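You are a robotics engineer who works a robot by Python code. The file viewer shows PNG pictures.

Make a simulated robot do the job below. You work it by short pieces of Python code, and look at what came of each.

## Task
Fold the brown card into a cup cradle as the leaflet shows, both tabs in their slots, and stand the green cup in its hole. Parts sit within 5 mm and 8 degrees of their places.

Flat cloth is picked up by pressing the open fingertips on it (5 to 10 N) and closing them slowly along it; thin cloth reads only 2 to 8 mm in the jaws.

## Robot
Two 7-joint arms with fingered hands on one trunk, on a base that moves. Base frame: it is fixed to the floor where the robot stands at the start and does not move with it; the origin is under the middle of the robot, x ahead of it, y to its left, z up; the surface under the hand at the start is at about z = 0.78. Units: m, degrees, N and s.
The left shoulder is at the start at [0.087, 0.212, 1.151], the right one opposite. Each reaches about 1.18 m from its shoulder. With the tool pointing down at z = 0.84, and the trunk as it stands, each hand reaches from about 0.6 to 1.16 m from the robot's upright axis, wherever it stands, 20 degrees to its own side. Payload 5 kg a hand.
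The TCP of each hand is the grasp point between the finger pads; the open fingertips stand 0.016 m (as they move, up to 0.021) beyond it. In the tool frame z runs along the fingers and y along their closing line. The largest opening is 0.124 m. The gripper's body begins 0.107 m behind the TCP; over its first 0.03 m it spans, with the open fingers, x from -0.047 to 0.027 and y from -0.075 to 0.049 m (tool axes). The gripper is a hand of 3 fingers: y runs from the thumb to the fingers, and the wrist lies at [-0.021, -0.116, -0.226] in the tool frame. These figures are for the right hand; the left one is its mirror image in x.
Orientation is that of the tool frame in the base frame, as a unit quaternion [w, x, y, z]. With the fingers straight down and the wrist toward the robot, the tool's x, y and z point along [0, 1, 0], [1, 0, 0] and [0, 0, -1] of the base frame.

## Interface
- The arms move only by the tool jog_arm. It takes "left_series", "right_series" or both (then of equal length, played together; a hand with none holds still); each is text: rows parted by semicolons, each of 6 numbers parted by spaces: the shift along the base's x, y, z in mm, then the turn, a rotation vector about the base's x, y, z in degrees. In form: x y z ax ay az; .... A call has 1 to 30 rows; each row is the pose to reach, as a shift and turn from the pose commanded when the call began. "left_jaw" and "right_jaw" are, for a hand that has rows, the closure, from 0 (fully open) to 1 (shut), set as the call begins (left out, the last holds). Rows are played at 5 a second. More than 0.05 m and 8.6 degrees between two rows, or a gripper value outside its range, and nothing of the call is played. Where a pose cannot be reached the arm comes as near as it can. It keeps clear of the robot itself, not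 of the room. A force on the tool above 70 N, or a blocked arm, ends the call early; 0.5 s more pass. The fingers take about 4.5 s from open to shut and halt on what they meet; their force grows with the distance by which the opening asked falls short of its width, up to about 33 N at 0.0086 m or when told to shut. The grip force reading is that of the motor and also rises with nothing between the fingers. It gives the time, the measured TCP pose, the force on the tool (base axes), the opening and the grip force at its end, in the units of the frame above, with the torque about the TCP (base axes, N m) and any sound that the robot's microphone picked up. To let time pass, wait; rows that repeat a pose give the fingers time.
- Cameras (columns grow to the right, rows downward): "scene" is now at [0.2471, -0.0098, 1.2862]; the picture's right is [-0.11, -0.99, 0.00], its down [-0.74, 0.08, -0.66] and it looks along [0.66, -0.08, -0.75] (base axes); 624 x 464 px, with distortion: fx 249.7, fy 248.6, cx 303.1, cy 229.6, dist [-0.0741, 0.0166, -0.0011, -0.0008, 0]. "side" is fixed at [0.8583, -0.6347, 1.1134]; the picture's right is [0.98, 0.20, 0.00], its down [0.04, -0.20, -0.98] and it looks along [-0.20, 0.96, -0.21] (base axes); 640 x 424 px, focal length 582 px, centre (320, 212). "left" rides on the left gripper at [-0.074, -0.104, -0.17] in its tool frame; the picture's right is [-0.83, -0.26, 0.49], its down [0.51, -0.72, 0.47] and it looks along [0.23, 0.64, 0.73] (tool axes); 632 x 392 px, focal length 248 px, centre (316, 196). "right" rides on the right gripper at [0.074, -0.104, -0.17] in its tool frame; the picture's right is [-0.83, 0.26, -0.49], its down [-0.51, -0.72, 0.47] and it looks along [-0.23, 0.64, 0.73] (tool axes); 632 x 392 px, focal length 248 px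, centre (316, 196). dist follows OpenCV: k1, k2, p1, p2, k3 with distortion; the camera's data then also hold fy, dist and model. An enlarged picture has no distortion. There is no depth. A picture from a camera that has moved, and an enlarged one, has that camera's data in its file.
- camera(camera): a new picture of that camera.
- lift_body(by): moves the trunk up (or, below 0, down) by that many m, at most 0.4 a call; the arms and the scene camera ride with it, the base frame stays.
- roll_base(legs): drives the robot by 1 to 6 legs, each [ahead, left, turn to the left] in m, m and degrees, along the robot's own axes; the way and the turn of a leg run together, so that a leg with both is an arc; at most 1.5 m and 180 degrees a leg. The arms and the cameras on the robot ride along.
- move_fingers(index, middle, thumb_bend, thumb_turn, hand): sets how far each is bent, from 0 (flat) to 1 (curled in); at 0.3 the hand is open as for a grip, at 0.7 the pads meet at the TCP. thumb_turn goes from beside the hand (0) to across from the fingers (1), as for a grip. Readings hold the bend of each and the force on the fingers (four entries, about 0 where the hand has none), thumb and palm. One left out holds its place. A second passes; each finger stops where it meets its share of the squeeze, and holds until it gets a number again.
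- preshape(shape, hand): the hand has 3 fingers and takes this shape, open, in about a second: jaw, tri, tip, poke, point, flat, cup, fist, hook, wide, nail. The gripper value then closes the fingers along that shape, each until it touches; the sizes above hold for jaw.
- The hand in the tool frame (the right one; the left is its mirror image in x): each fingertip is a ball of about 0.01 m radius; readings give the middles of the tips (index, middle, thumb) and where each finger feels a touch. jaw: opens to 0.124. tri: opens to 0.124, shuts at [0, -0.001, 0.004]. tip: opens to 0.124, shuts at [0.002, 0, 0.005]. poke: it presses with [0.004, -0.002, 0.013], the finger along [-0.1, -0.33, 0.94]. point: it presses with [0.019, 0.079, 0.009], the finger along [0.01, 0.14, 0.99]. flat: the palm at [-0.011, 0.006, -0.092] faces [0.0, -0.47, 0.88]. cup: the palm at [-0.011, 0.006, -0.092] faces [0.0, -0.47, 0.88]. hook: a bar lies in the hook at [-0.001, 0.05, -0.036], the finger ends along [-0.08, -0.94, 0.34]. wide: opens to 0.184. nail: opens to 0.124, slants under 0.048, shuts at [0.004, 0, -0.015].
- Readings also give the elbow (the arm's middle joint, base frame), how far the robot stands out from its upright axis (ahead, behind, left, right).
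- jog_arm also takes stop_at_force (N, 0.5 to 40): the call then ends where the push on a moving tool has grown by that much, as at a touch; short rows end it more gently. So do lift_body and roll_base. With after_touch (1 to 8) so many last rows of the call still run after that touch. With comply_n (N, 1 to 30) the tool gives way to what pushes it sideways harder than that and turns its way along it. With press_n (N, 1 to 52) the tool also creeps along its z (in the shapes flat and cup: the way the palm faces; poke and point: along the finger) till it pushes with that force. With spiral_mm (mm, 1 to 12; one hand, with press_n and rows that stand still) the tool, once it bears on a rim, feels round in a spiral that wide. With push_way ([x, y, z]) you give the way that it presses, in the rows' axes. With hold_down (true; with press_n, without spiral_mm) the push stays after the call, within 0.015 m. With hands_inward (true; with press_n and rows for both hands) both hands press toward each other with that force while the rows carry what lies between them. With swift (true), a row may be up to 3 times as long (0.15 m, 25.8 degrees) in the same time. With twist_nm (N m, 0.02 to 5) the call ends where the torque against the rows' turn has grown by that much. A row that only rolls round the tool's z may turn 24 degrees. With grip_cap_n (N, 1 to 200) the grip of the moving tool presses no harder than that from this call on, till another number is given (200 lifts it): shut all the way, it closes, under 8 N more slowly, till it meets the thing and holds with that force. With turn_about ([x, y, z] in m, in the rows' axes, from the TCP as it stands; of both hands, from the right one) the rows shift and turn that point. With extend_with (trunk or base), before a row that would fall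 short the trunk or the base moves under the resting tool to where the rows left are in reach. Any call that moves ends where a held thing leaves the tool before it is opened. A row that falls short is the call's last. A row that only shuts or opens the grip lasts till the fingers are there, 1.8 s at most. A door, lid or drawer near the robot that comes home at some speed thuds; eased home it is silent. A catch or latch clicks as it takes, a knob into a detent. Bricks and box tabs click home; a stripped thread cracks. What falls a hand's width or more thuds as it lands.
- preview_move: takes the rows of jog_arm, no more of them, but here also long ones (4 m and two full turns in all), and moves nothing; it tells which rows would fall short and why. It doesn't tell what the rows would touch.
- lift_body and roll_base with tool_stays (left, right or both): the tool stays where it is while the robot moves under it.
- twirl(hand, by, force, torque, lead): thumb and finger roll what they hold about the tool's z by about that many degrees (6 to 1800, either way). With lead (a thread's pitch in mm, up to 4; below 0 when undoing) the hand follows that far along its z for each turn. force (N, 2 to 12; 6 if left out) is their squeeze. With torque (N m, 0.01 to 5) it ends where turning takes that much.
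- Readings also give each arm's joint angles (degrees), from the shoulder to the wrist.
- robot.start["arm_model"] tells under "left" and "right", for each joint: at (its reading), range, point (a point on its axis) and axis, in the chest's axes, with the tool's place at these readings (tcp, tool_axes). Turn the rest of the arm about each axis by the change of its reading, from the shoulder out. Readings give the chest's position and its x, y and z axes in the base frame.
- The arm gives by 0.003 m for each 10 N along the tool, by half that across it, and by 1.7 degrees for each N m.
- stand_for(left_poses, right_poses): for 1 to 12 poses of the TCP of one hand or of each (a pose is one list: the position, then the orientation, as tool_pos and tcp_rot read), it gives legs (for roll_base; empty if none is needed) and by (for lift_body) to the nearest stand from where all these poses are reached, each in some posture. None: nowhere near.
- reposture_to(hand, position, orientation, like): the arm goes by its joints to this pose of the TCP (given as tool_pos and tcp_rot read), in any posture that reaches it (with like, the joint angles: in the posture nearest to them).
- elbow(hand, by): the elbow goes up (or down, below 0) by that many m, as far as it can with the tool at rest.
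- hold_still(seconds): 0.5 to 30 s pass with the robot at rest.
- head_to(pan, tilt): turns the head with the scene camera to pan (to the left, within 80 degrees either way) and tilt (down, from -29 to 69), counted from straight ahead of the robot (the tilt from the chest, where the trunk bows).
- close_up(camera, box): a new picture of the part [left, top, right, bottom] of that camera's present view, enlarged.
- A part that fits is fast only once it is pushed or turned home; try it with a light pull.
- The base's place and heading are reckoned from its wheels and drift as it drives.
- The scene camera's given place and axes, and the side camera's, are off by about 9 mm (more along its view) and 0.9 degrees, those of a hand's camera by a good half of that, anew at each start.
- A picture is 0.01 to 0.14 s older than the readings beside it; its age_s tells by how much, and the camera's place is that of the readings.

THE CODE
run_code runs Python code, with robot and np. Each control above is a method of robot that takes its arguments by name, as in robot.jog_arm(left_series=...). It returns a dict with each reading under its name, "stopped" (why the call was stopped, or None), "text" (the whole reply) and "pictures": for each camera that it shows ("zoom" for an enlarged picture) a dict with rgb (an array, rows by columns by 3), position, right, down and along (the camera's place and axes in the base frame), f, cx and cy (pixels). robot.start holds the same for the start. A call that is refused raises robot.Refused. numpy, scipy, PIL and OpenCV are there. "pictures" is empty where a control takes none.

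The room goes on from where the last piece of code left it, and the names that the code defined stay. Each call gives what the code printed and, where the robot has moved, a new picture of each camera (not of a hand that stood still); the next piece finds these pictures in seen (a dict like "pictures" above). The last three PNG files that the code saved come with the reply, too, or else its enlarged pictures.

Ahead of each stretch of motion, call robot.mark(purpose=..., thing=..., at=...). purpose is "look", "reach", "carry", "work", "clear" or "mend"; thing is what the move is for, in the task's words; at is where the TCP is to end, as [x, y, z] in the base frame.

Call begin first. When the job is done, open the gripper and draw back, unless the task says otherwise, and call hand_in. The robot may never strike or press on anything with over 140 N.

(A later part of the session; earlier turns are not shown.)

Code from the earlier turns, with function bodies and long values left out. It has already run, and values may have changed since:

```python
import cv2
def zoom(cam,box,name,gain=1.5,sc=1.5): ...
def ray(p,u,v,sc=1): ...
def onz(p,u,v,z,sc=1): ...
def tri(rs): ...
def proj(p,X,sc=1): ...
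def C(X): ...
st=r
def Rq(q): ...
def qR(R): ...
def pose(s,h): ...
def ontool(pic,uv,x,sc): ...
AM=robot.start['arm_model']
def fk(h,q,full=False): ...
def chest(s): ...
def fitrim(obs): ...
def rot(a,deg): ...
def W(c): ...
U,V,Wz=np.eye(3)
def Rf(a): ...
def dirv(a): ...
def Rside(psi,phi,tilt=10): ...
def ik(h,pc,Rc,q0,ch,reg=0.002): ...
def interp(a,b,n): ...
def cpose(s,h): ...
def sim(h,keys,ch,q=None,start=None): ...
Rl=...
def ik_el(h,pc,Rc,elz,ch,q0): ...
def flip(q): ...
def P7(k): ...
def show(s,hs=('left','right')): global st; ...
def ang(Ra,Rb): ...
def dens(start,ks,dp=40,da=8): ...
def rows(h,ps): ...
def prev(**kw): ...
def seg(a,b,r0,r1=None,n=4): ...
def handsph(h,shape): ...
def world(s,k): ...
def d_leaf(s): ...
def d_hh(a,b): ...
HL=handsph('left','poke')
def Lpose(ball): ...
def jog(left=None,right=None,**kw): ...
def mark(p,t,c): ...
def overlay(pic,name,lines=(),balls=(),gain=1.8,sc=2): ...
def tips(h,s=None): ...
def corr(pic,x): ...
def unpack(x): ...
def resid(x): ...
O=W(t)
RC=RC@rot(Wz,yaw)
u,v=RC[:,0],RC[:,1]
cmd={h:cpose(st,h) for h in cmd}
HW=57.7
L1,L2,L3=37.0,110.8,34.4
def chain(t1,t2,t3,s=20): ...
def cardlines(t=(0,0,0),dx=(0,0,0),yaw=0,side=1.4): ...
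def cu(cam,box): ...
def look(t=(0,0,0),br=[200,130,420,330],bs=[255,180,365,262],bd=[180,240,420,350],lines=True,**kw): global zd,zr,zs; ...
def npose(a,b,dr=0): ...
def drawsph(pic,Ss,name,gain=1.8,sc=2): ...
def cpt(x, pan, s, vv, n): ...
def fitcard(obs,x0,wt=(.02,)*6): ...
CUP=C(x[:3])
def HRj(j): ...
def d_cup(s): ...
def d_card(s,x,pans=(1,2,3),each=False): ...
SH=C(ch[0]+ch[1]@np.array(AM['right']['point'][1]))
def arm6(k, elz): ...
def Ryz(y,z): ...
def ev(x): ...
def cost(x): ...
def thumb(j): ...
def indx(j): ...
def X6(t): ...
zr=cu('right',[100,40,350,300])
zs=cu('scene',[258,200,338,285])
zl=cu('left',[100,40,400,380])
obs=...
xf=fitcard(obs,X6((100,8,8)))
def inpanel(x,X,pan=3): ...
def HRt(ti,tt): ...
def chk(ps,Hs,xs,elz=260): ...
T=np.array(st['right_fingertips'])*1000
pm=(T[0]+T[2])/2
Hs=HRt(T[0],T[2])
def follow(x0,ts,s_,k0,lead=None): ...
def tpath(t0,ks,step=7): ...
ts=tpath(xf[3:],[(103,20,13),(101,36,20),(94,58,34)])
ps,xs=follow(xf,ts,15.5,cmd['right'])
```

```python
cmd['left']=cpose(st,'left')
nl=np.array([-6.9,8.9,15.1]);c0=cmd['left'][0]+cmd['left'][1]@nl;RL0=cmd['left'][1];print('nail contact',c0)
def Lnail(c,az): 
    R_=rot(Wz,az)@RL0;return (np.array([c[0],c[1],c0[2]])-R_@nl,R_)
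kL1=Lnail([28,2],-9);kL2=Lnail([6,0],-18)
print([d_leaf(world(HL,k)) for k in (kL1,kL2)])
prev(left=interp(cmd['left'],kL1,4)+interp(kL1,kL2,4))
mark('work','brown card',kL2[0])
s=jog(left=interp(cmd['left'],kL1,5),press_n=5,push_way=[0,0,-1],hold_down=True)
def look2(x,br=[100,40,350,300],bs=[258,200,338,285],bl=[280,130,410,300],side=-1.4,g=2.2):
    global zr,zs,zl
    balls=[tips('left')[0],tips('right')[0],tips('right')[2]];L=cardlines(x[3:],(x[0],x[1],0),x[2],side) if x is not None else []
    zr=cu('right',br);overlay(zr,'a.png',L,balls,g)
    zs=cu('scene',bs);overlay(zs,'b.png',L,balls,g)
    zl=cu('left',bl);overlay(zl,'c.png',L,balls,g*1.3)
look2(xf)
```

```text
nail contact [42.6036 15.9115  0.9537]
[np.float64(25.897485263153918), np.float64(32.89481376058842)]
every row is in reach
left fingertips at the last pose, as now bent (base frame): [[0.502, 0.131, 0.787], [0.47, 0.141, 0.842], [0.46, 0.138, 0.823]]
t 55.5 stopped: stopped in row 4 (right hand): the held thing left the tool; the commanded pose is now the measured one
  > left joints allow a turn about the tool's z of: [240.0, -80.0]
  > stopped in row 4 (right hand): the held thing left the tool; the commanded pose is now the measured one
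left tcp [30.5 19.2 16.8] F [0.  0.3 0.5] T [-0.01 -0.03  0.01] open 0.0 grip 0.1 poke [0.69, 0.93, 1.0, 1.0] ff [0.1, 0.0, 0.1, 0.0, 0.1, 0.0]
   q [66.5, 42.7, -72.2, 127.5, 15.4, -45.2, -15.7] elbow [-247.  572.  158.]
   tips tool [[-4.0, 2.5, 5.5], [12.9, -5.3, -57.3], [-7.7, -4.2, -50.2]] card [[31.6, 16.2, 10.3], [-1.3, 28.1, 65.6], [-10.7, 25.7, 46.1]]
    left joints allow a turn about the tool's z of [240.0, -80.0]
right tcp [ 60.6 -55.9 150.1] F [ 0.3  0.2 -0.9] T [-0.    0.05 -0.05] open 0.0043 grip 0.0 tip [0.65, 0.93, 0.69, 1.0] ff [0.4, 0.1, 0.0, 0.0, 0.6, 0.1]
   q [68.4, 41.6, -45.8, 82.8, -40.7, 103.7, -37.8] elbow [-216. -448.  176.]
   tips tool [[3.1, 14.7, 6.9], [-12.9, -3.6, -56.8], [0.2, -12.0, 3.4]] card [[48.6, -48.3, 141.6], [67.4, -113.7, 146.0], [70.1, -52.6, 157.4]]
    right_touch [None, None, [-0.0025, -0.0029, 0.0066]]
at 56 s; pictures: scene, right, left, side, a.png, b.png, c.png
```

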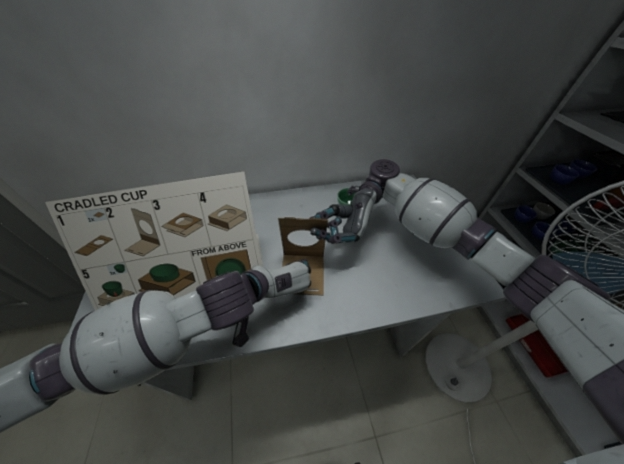

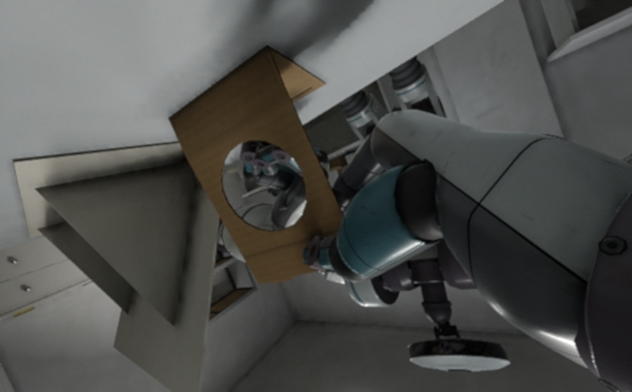

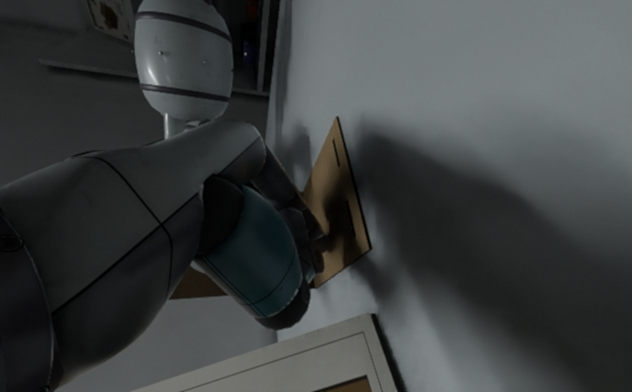

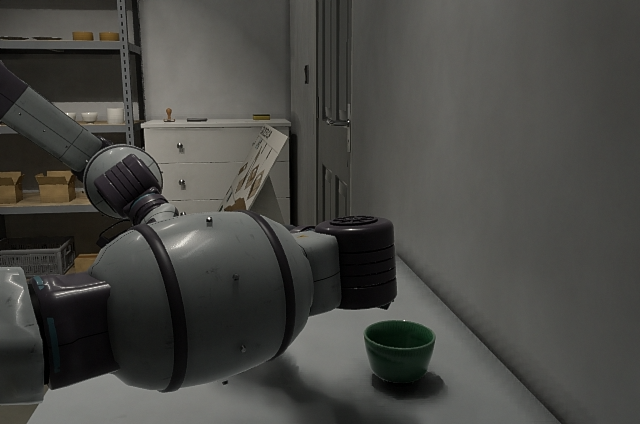

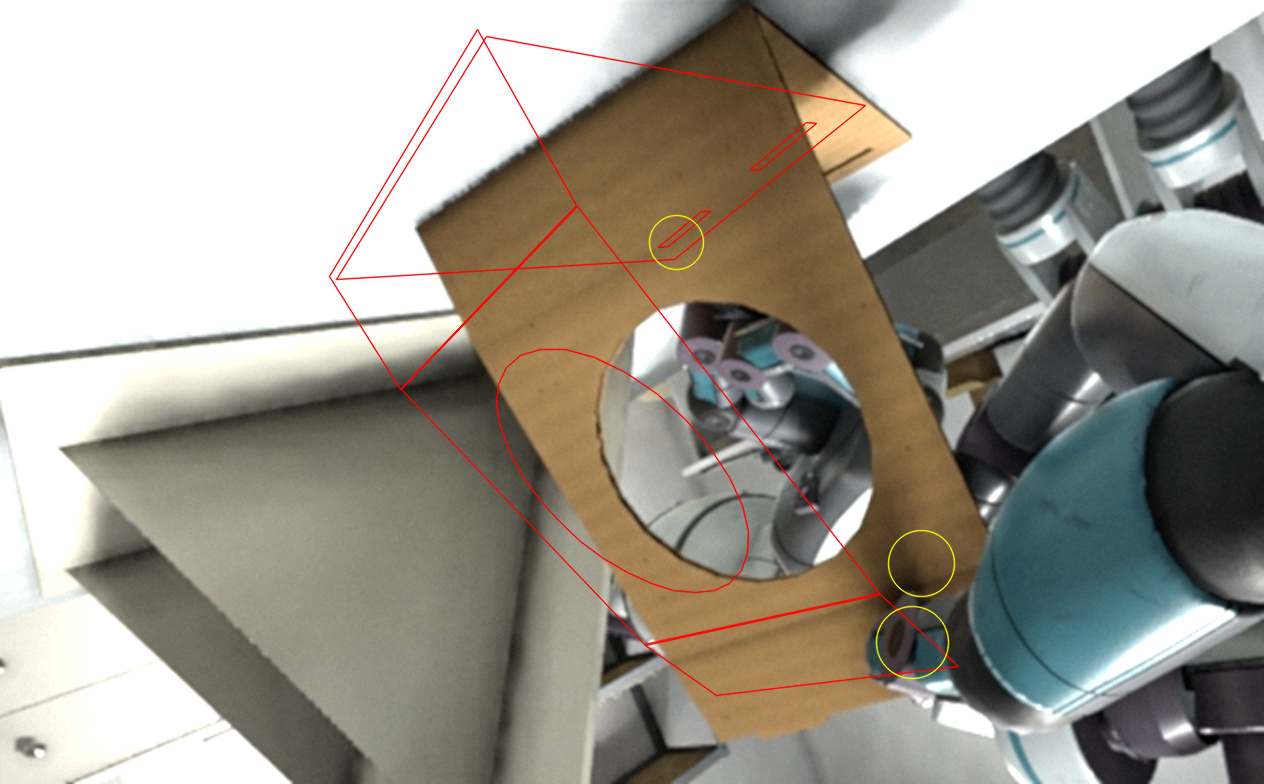

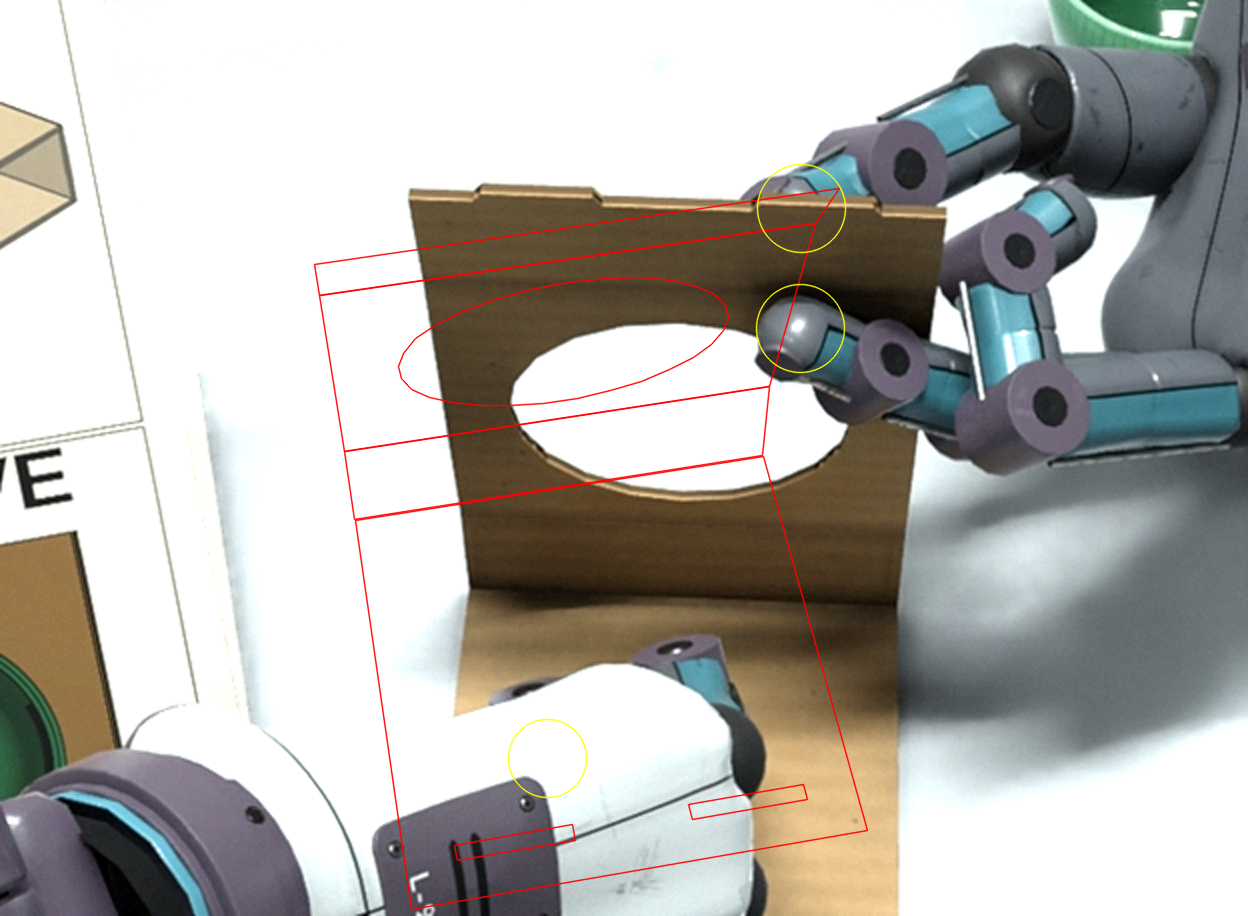

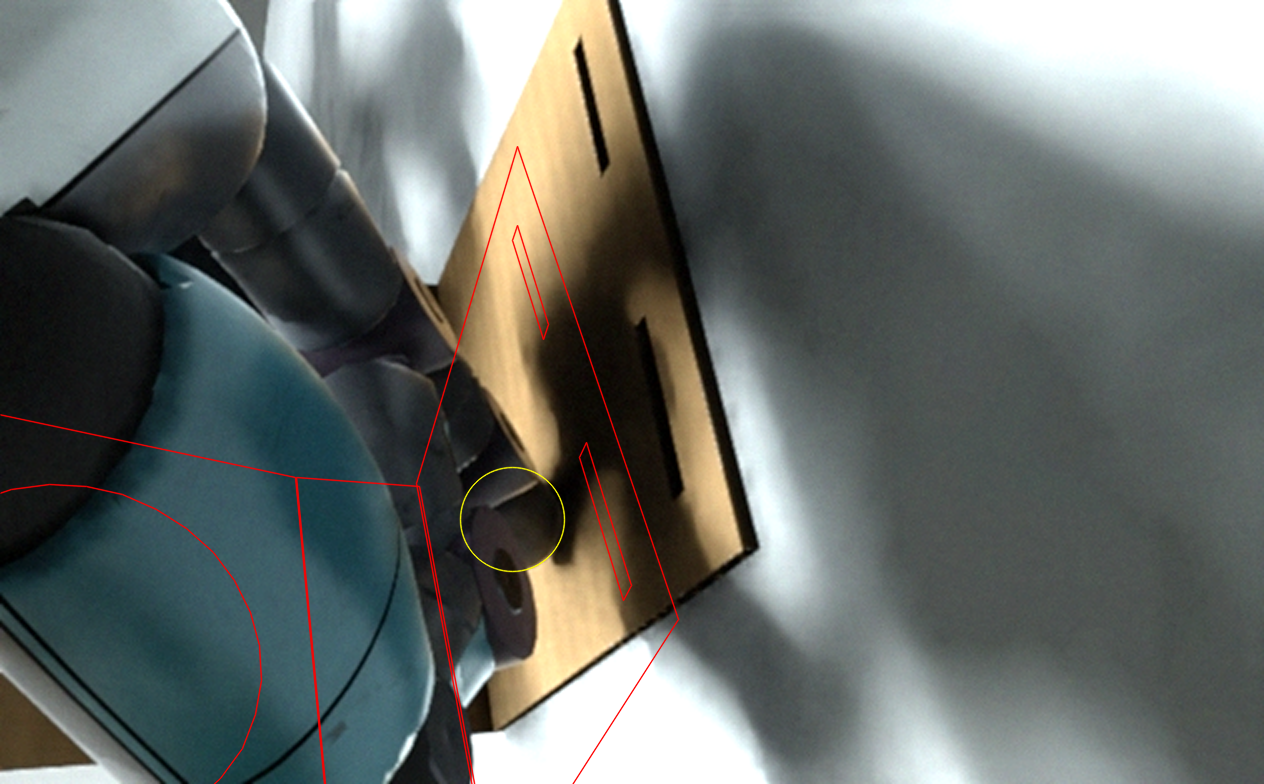

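```python
obs=[(zr,(911,136),(0,0,-HW,1.4)),(zr,(752,9),(1,0,-HW,-1)),(zr,(416,230),(1,0,HW,-1.4)),(zr,(721,741),(3,L3,HW,-1.4)),(zr,(671,655),(3,0,HW,-1.4)),
(zs,(409,190),(3,L3,HW,-1.4)),(zs,(947,208),(3,L3,-HW,-1.4)),(zs,(897,605),(1,1.4,-HW,1.4)),(zs,(470,590),(1,1.4,HW,1.4)),(zs,(684,411),(2,L2/2,0,0)),
(zl,(743,550),(0,0,HW,1.4)),(zl,(673,500),(0,16,44.8,1.4)),(zl,(635,325),(0,16,15,1.4)),(zl,(574,50),(0,16,-44.8,1.4)),(zl,(601,176),(0,16,-15,1.4))]
xf=fitcard(obs,[-35,-20,-10,95,3,3])
print([inpanel(xf,X) for X in tips('right')],inpanel(xf,tips('left')[0],0))
look2(xf,br=[130,30,380,300],bs=[255,205,355,305],bl=[280,105,410,300])
```

```text
card [-32.79   1.61 -13.96 114.18 -24.8   20.78] res [ 7.7 -2.5  0.7 -0.6  9.8 -0.1  2.8 -3.  -0.4  1.5 -0.5 -2.8 -1.4 -1.3 -0.5 -1.  -0.1 -3.1 -1.7  1.3 -1.5  2.1 -0.9  2.4 -0.7  3.2 -0.3  3.5 -0.2
  3.6]
[array([  4.8017, -28.8172,  17.491 ]), array([ -2.8205, -87.7399, -15.9545]), array([ 12.047 , -27.8159,  -8.5868])] [58.947  29.7114 11.6686]
at 56 s; pictures: a.png, b.png, c.png
```

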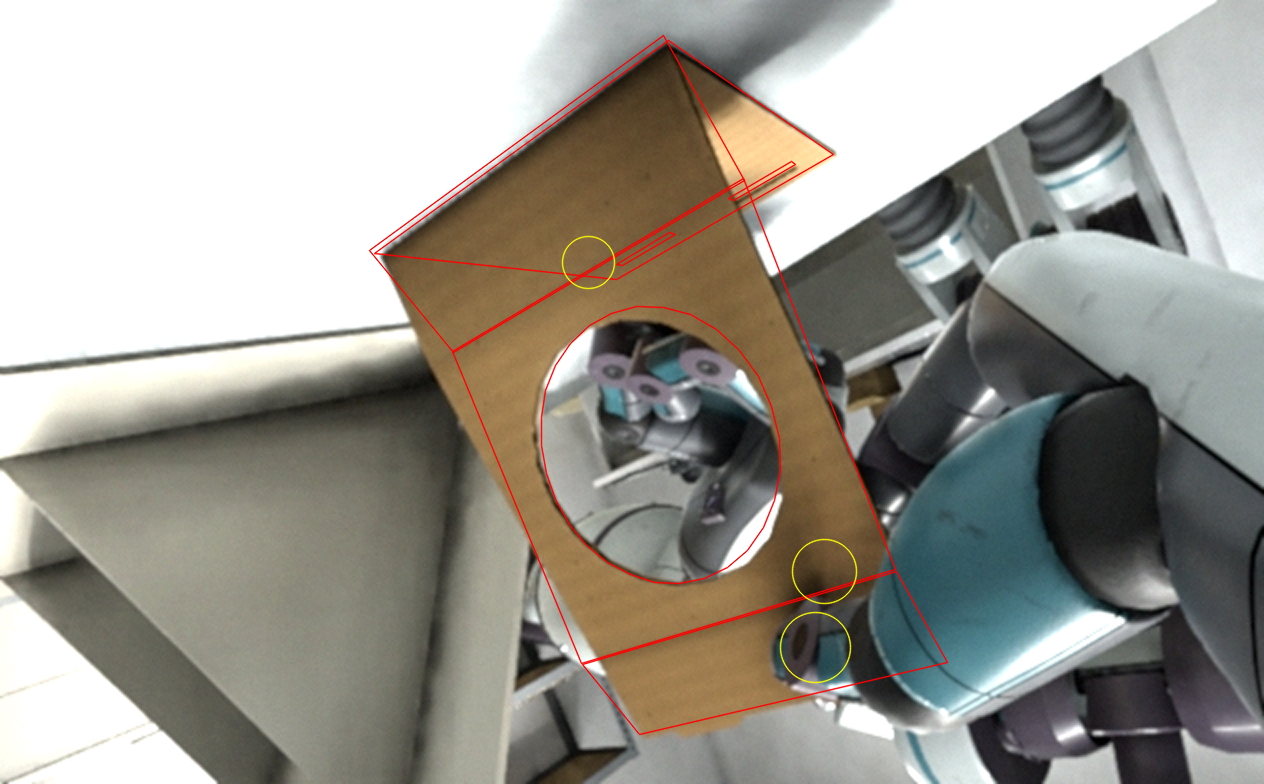

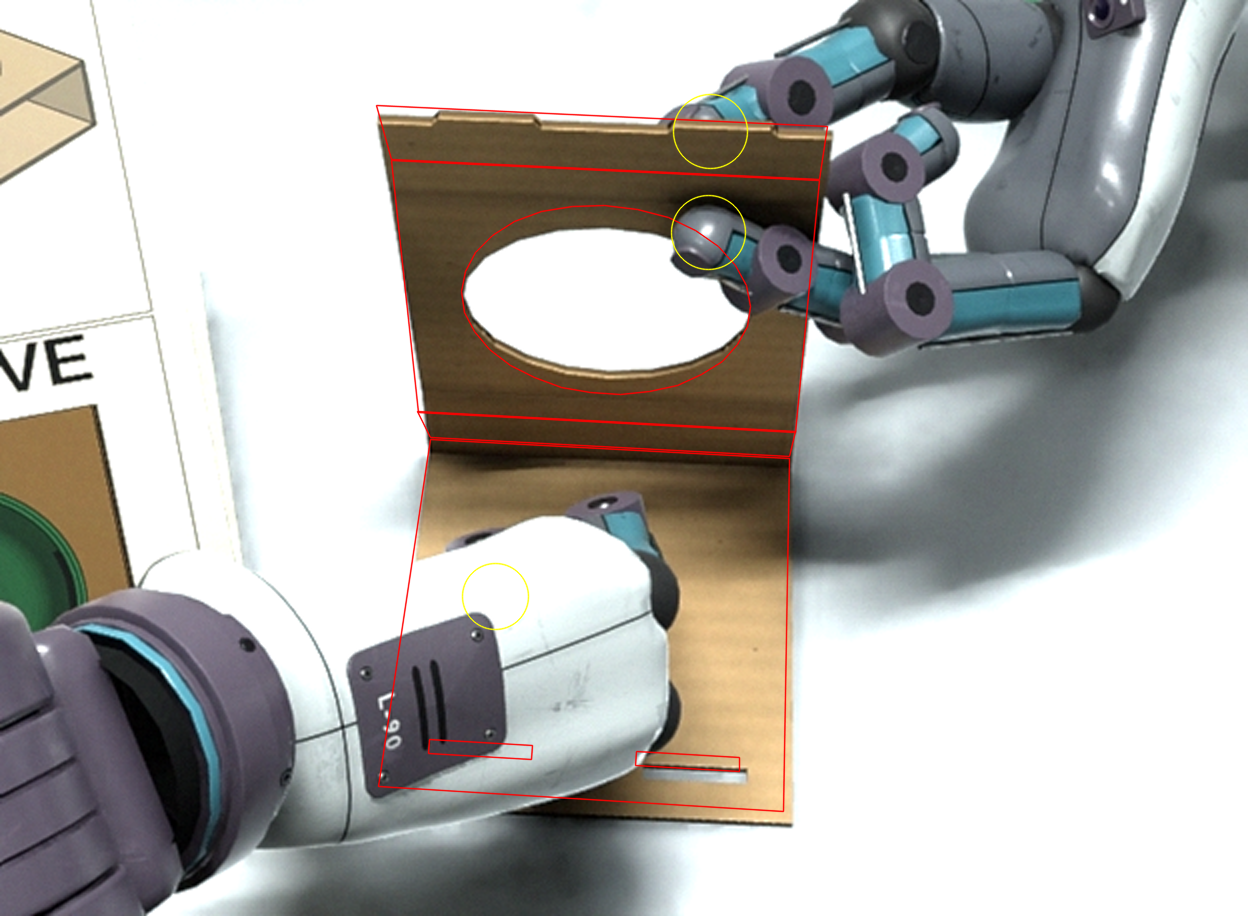

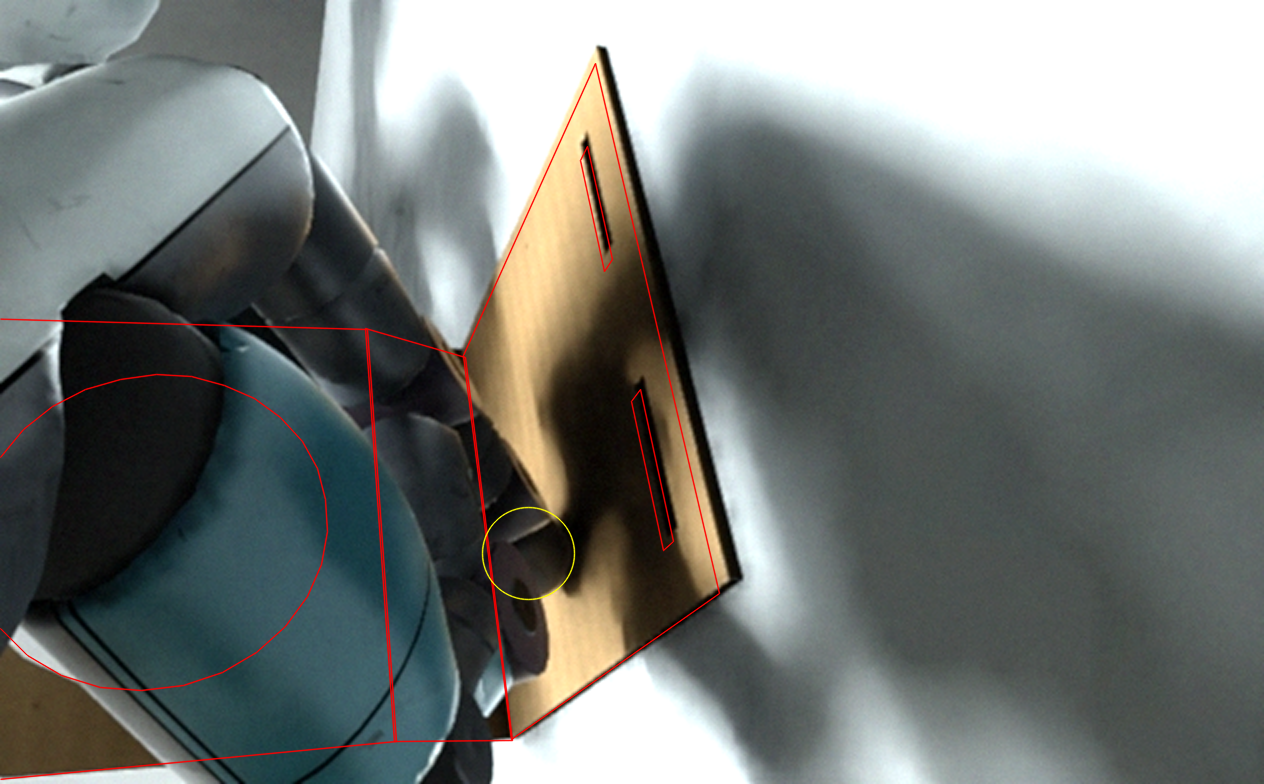

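```python
obs=[(zr,(834,155),(0,0,-HW,1.4)),(zr,(669,47),(1,0,-HW,-1)),(zr,(382,259),(1,0,HW,-1.4)),(zr,(642,733),(3,L3,HW,-1.4)),
(zs,(378,116),(3,L3,HW,-1.4)),(zs,(833,131),(3,L3,-HW,-1.4)),(zs,(790,464),(1,1.4,-HW,1.4)),(zs,(428,452),(1,1.4,HW,1.4)),(zs,(608,299),(2,L2/2,0,0)),(zs,(792,823),(0,0,-HW,1.4)),
(zl,(726,581),(0,0,HW,1.4)),(zl,(597,47),(0,0,-HW,1.4))]
xf=fitcard(obs,[-35,0,-12,98,0,0],(.02,.02,.02,.02,.15,.15))
print([inpanel(xf,X) for X in tips('right')],inpanel(xf,tips('left')[0],0))
look2(xf,br=[130,30,380,300],bs=[255,205,355,305],bl=[280,105,410,300])
r_=robot.camera(camera='side');print([k for k in r_ if k!='pictures'],r_['text'][:300])
```

```text
card [-36.34   1.45 -13.42  91.76   7.59   3.58] res [ 1.5 -0.4  0.  -2.2 -0.7 -2.8  3.   0.3 -1.4 -1.3 -1.1 -0.5 -0.4  1.6 -0.3  0.1 -1.  -0.  -1.5 -0.7  0.5 -0.3  0.3  0.5]
[array([ -1.0183, -28.6821,  10.2248]), array([ -4.2526, -87.9215, -23.3729]), array([  9.4451, -27.8872, -14.7439])] [62.64   30.1448 11.6686]
['stopped', 'text', 'taken'] taken
at 56 s; pictures: a.png, b.png, c.png
```

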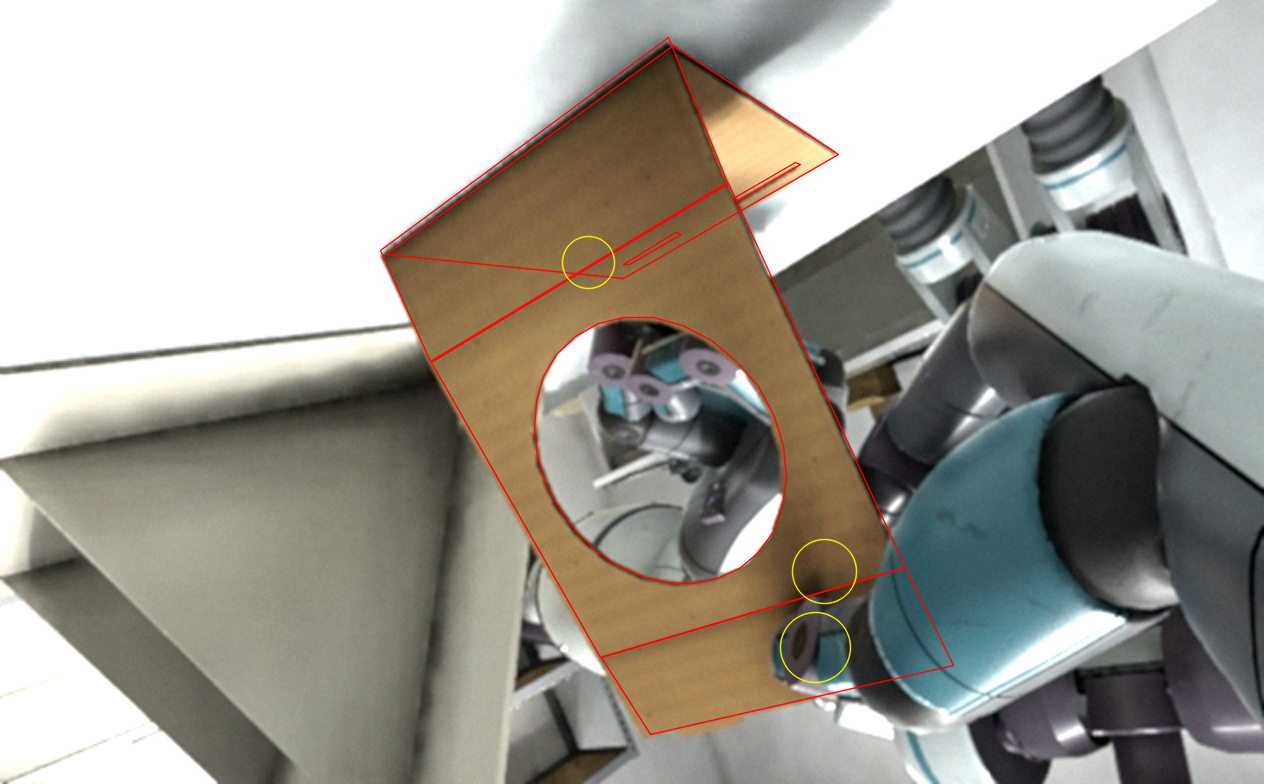

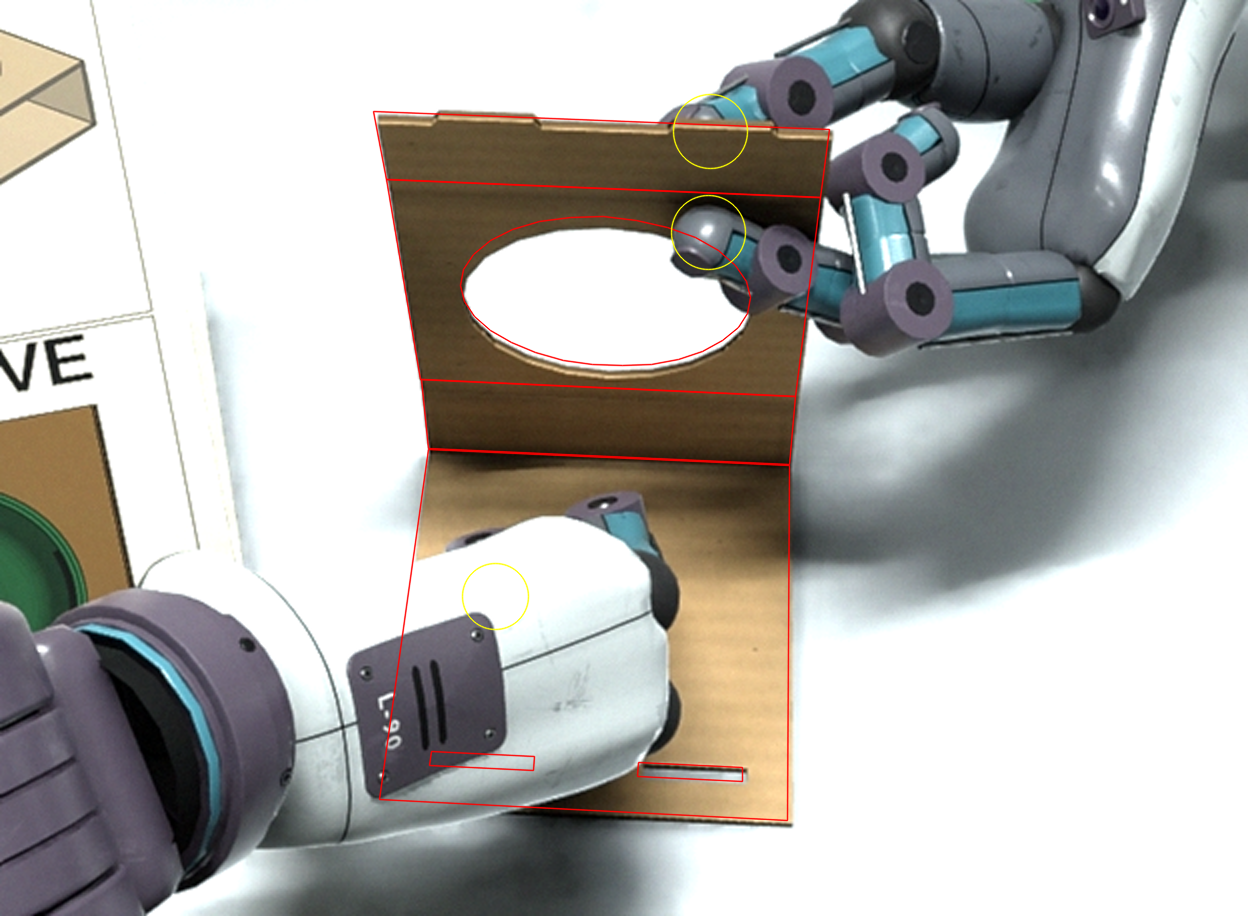

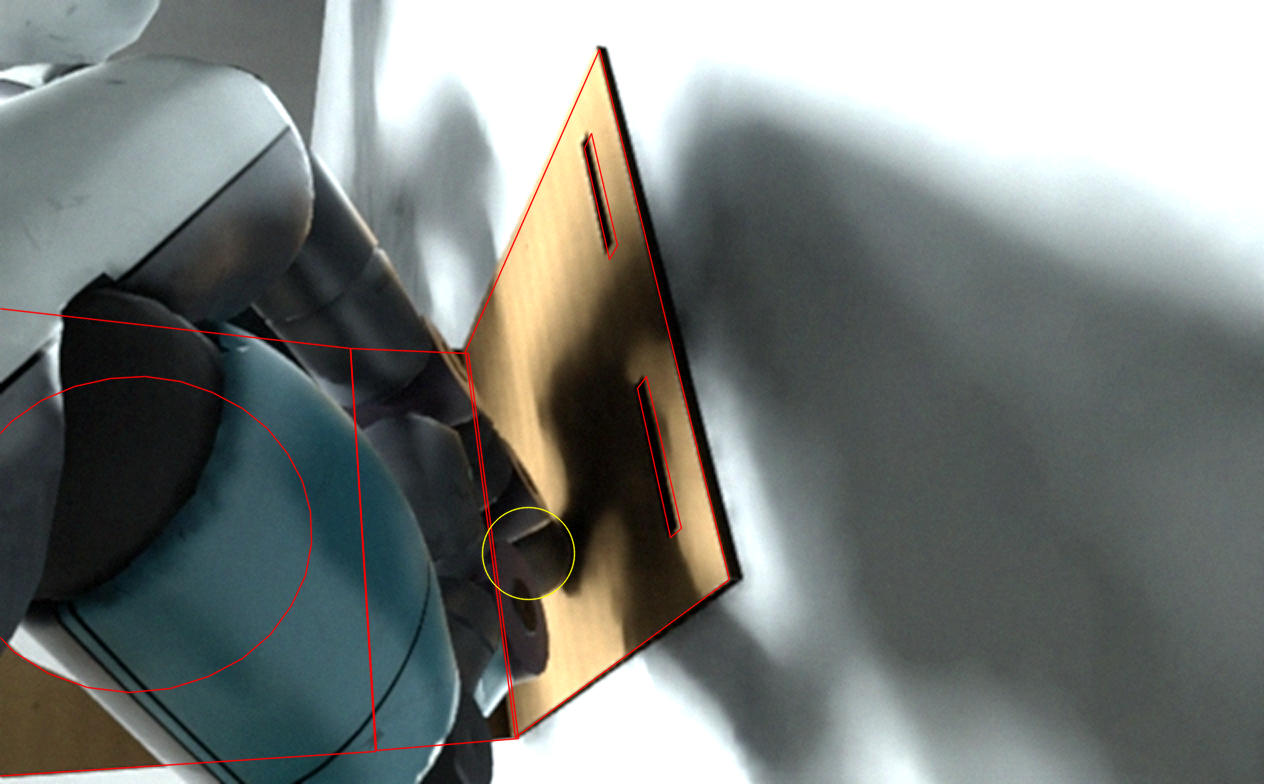

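```python
O0,RC0=O.copy(),RC.copy();CUPW=W(CUP)
def reframe(dx,dy,yaw):
    global O,RC,u,v,CUP,SH
    cw={h:(W(cmd[h][0]),RC@cmd[h][1]) for h in cmd}
    O=W([dx,dy,0]);RC=RC@cv2.Rodrigues(np.radians([0,0,yaw]))[0];u,v=RC[:,0],RC[:,1]
    for h in cw: cmd[h]=(C(cw[h][0]),RC.T@cw[h][1])
    CUP=C(CUPW);ch=chest(st);SH=C(ch[0]+ch[1]@np.array(AM['right']['point'][1]))
reframe(-36.3,1.0,-13.4)
_dl=d_leaf
def old(s): return np.c_[((O+s[:,:3]@RC.T/1000)-O0)@RC0*1000,s[:,3]]
def d_leaf(s): return _dl(old(s))
cmd={h:cpose(st,h) for h in cmd}
tipL=np.array([-4,2.5,5.5])
TP=[(100,12,8),(100,30,15),(92,52,35),(86,70,58),(84,83,78),(83,87,88),(86,89,91),(90,90,90)]
ts=tpath((92,6,3),TP,6)
for az,lean in ((0,45),(-12,45),(-20,45),(-12,52)):
    R_=rot(Wz,az+1e-9)@Rf(lean)@rot(Wz,5)@Rl;k=(np.array([1,30,9.5])-R_@tipL,R_);L_=world(HL,k)
    print(az,lean,'nail',(k[0]+R_@nl).round(1),'leaf %.0f'%d_leaf(L_),'low %.0f'%np.sort(L_[:,2]-L_[:,3])[1],[round(d_card(L_,np.r_[0,0,0,t])) for t in ts[8:]])
    print('   hh',[round(d_hh(L_,world(HRt([5,10,5],[0,-11,4]),(cpt(np.r_[0,0,0,t],3,20,-54,0),Rside(sum(t),25,3))))) for t in ts[8:]])
    prev(left=dens(cmd['left'],[k]))
```

```text
0 45 nail [ 6.1 23.4  1.1] leaf 53 low 9 [66, 59, 54, 48, 42, 35, 28, 22, 17, 13, 8, 2, -2, -4, -3, 0, 4, 8, 7, 8, 6, 5, 3, 2, 1]
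   hh [58, 55, 51, 48, 45, 42, 38, 35, 32, 30, 28, 27, 25, 23, 21, 20, 19, 19, 20, 21, 23, 24, 27, 30, 36]
every row is in reach
left fingertips at the last pose, as now bent (base frame): [[0.466, 0.142, 0.791], [0.432, 0.149, 0.847], [0.423, 0.145, 0.827]]
-12 45 nail [ 4.6 22.4  1.1] leaf 44 low 9 [70, 64, 59, 53, 46, 39, 33, 28, 23, 17, 12, 8, 4, 1, -1, 1, 4, 9, 9, 8, 6, 6, 3, 2, 2]
   hh [64, 61, 58, 55, 51, 48, 44, 41, 39, 37, 36, 34, 31, 29, 27, 26, 25, 26, 27, 28, 29, 31, 33, 35, 41]
every row is in reach
left fingertips at the last pose, as now bent (base frame): [[0.465, 0.142, 0.791], [0.434, 0.156, 0.847], [0.424, 0.154, 0.827]]
-20 45 nail [ 3.6 22.   1.1] leaf 39 low 9 [66, 61, 56, 52, 49, 42, 36, 31, 26, 20, 14, 9, 4, 1, -1, 1, 5, 9, 9, 8, 6, 6, 3, 3, 2]
   hh [69, 66, 62, 60, 56, 53, 49, 46, 44, 42, 41, 39, 36, 34, 32, 31, 31, 31, 32, 33, 34, 36, 38, 40, 45]
every row is in reach
left fingertips at the last pose, as now bent (base frame): [[0.465, 0.142, 0.791], [0.436, 0.16, 0.847], [0.426, 0.159, 0.827]]
-12 52 nail [ 5.6 22.2  1.8] leaf 43 low 8 [82, 75, 67, 60, 53, 47, 40, 34, 28, 22, 17, 13, 8, 6, 4, 5, 8, 12, 10, 8, 6, 6, 3, 3, 2]
   hh [69, 65, 62, 59, 56, 53, 49, 46, 44, 42, 40, 38, 35, 33, 31, 30, 29, 29, 30, 31, 32, 34, 35, 38, 43]
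every row is in reach
left fingertips at the last pose, as now bent (base frame): [[0.465, 0.142, 0.791], [0.428, 0.156, 0.842], [0.42, 0.154, 0.821]]
at 56 s; pictures: scene, side
```

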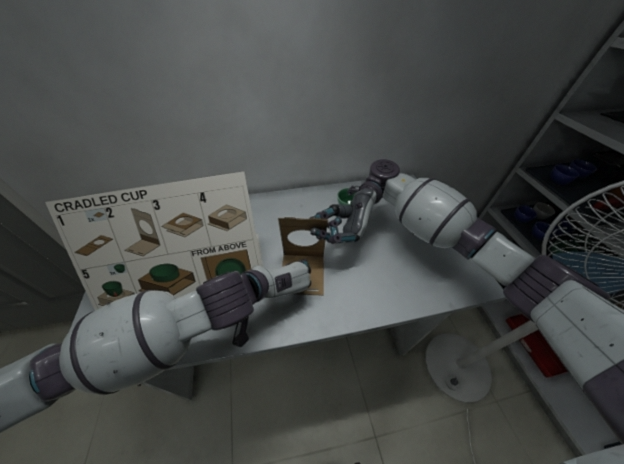

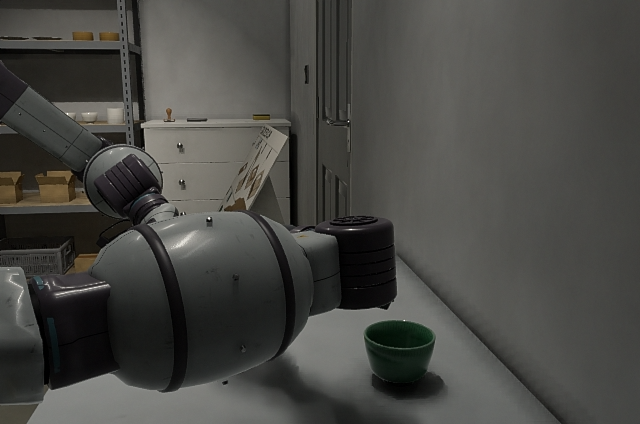

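```python
RL2=rot(Wz,-12)@Rf(52)@rot(Wz,5)@Rl
def Lp(ball): return (np.array(ball,float)-RL2@tipL,RL2)
kA=Lp([1.5,30,14])
ps=interp(cmd['left'],kA,5)
ps=[(p+[0,0,dz],R_) for (p,R_),dz in zip(ps,(6,8,7,4,0))];ps[0]=(ps[0][0]+[7,0,0],ps[0][1])
mark('mend','brown card',kA[0])
s=jog(left=ps)
x0=np.array([0,0,0,92,7,3.5])
look2(x0,br=[200,40,340,130],bs=[255,205,355,305],bl=[290,120,390,290])
```

```text
t 57.1 stopped: None
  > left joints allow a turn about the tool's z of: [200.0, -90.0]
left tcp [ 0.2 35.6 20.7] F [ 0.6 -0.3  0.2] T [ 0.02 -0.02 -0.01] open 0.0 grip 0.1 poke [0.71, 0.93, 1.0, 1.0] ff [0.1, 0.0, 0.0, 0.1, 0.1, 0.0]
   q [75.0, 53.3, -84.8, 130.2, 27.1, -23.1, -34.6] elbow [-363.  564.  235.]
   tips tool [[-5.1, 0.2, 4.2], [12.9, -5.3, -57.3], [-7.7, -4.2, -50.2]] card [[0.3, 34.9, 14.1], [-35.6, 49.2, 65.5], [-42.9, 47.8, 45.0]]
    left joints allow a turn about the tool's z of [200.0, -90.0]
right tcp [107.4 -32.6 149.9] F [-0.   0.8  0.4] T [0.   0.01 0.  ] open 0.0126 grip 0.0 tip [0.66, 0.93, 0.66, 1.0] ff [0.9, 0.0, 0.0, 0.1, 0.8, 0.0]
   q [68.3, 41.6, -45.8, 82.8, -40.7, 103.7, -37.8] elbow [ -71. -478.  176.]
   tips tool [[2.6, 15.1, 4.8], [-12.9, -3.6, -56.8], [-0.1, -16.0, 2.7]] card [[94.3, -30.1, 141.0], [127.4, -87.3, 145.8], [119.4, -27.2, 159.4]]
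    right_touch [[0.0085, 0.0088, 0.0025], None, [-0.0062, -0.0089, 0.0051]]
at 57 s; pictures: scene, right, left, side, a.png, b.png, c.png
```

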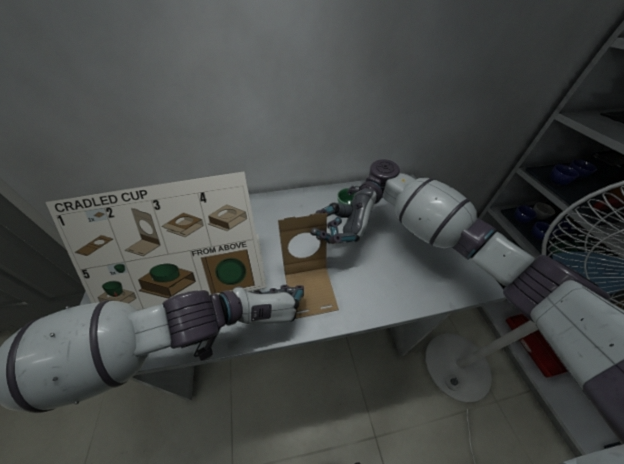

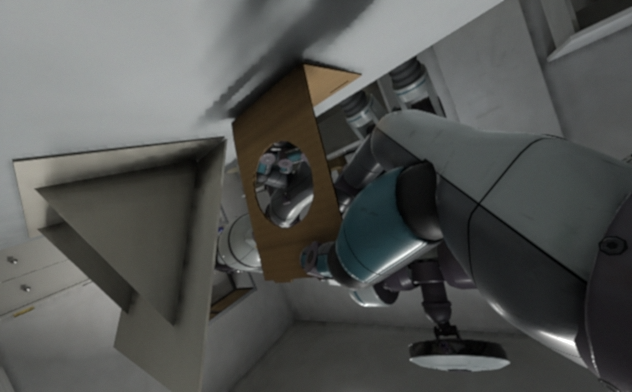

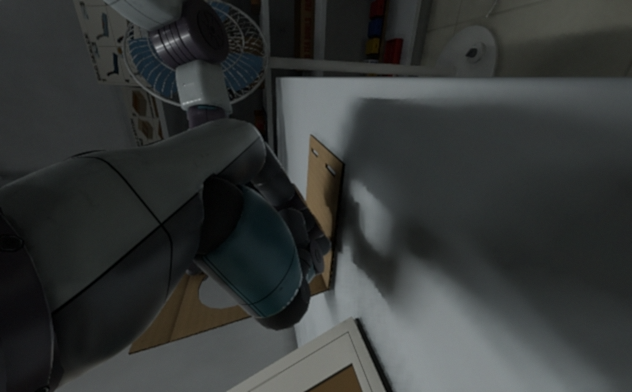

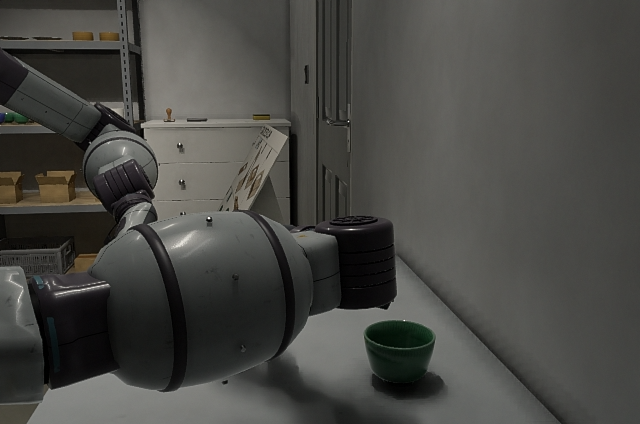

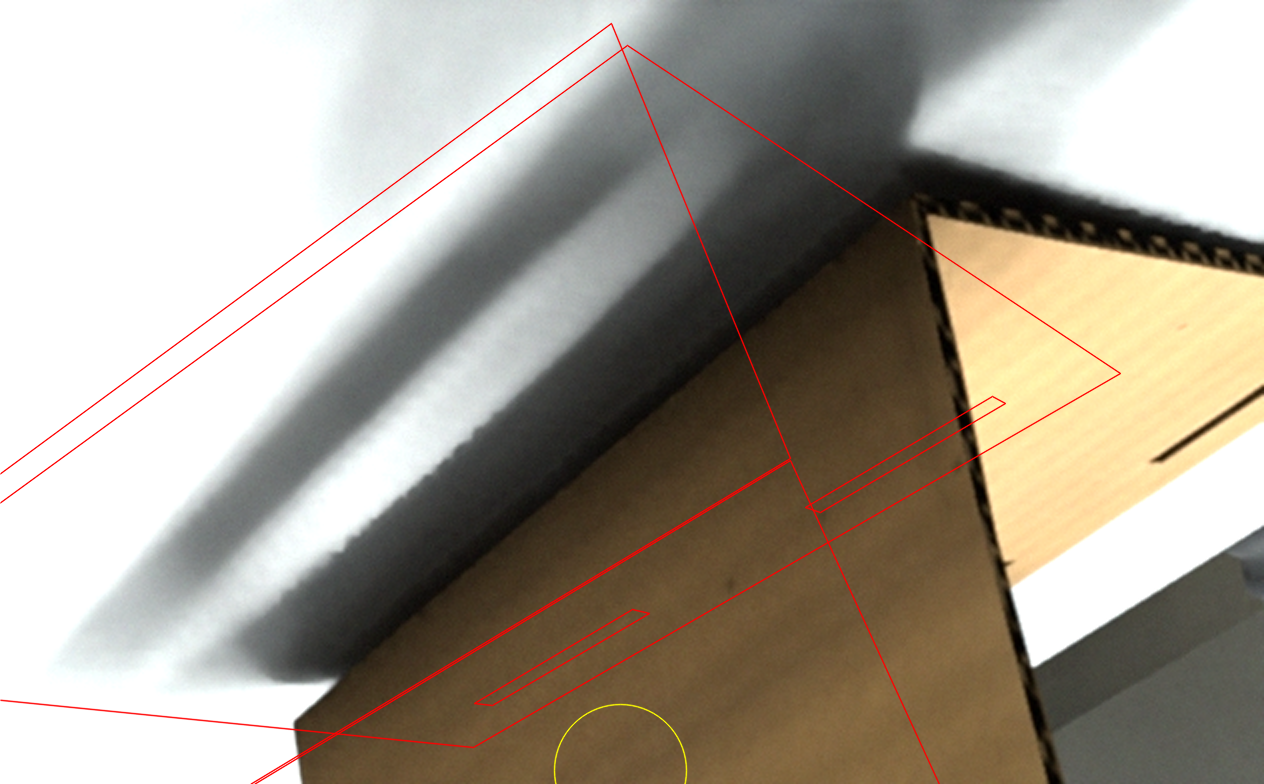

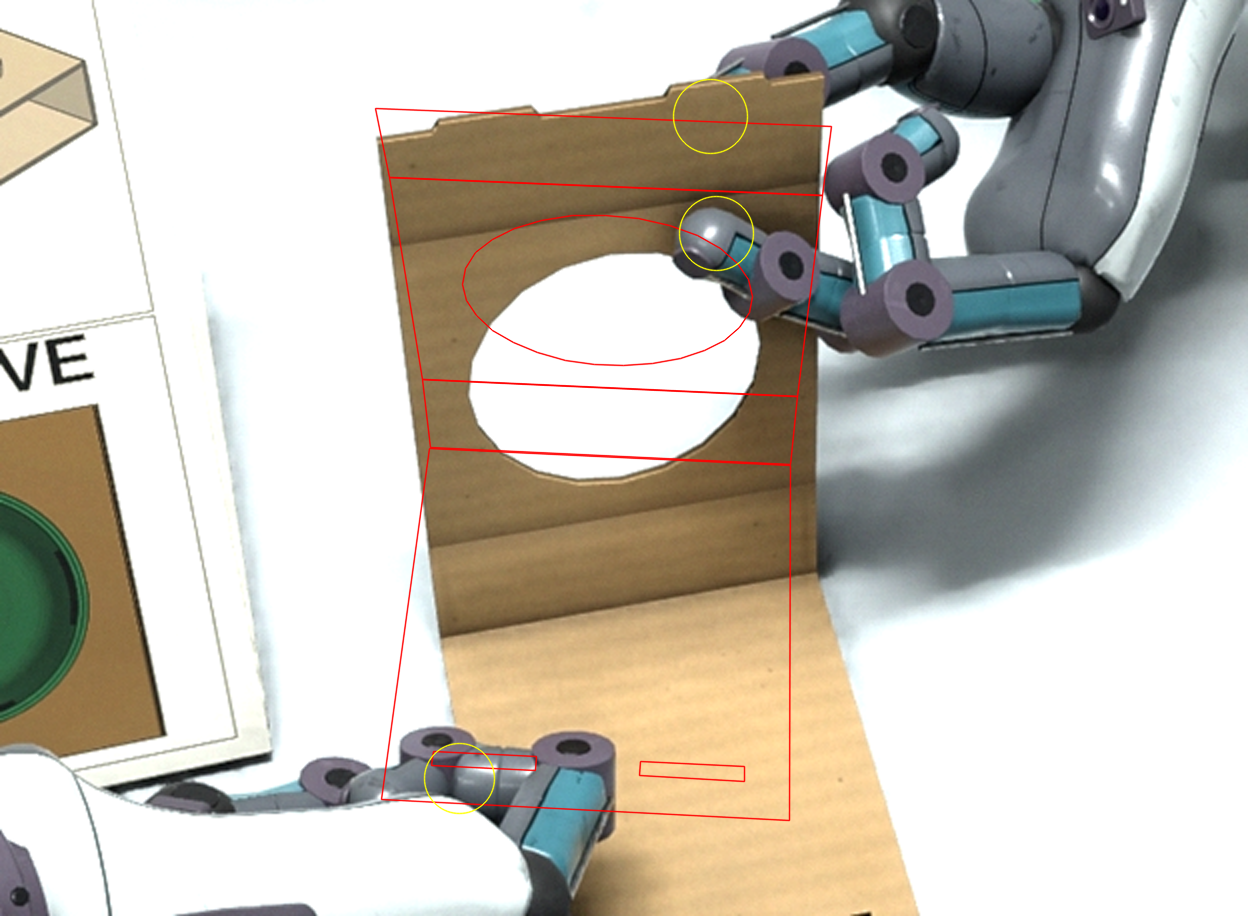

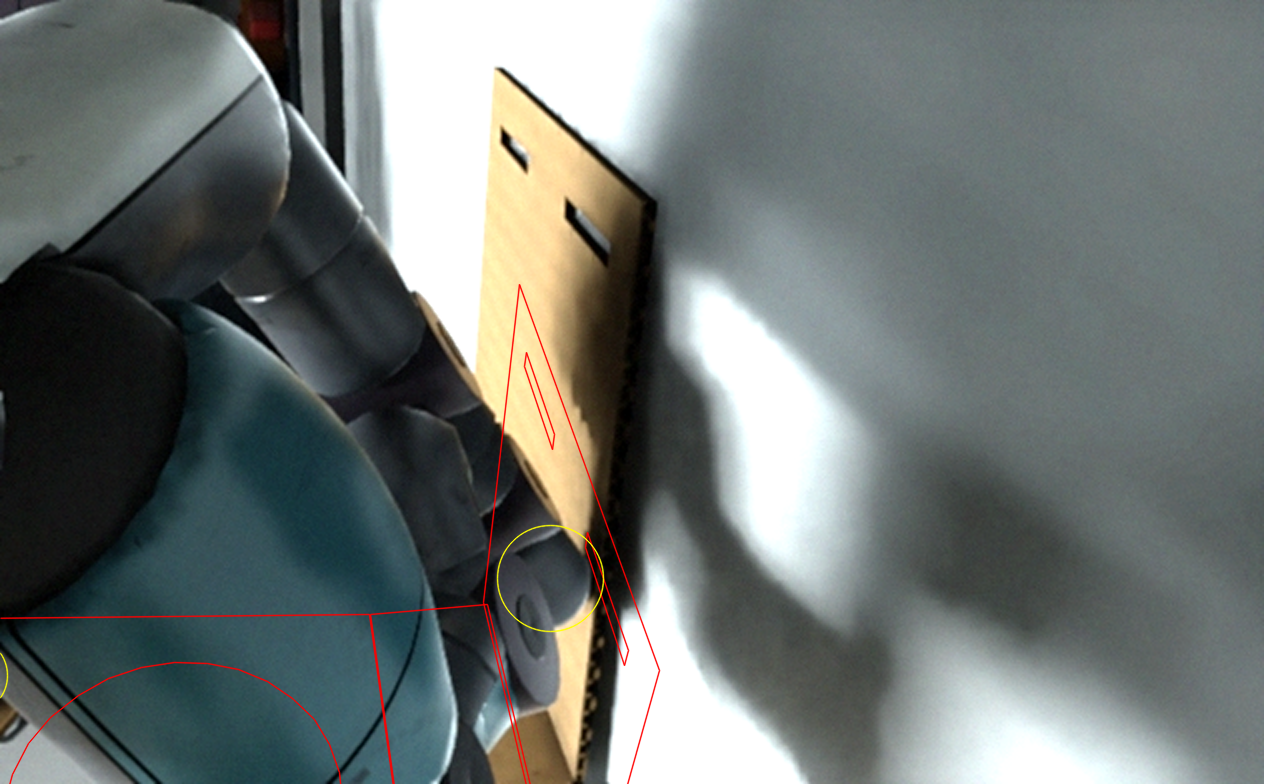

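```python
look2(None,br=[170,40,400,300],bs=[255,200,365,325],bl=[110,120,390,370])
```

```text
at 57 s; pictures: a.png, b.png, c.png
```

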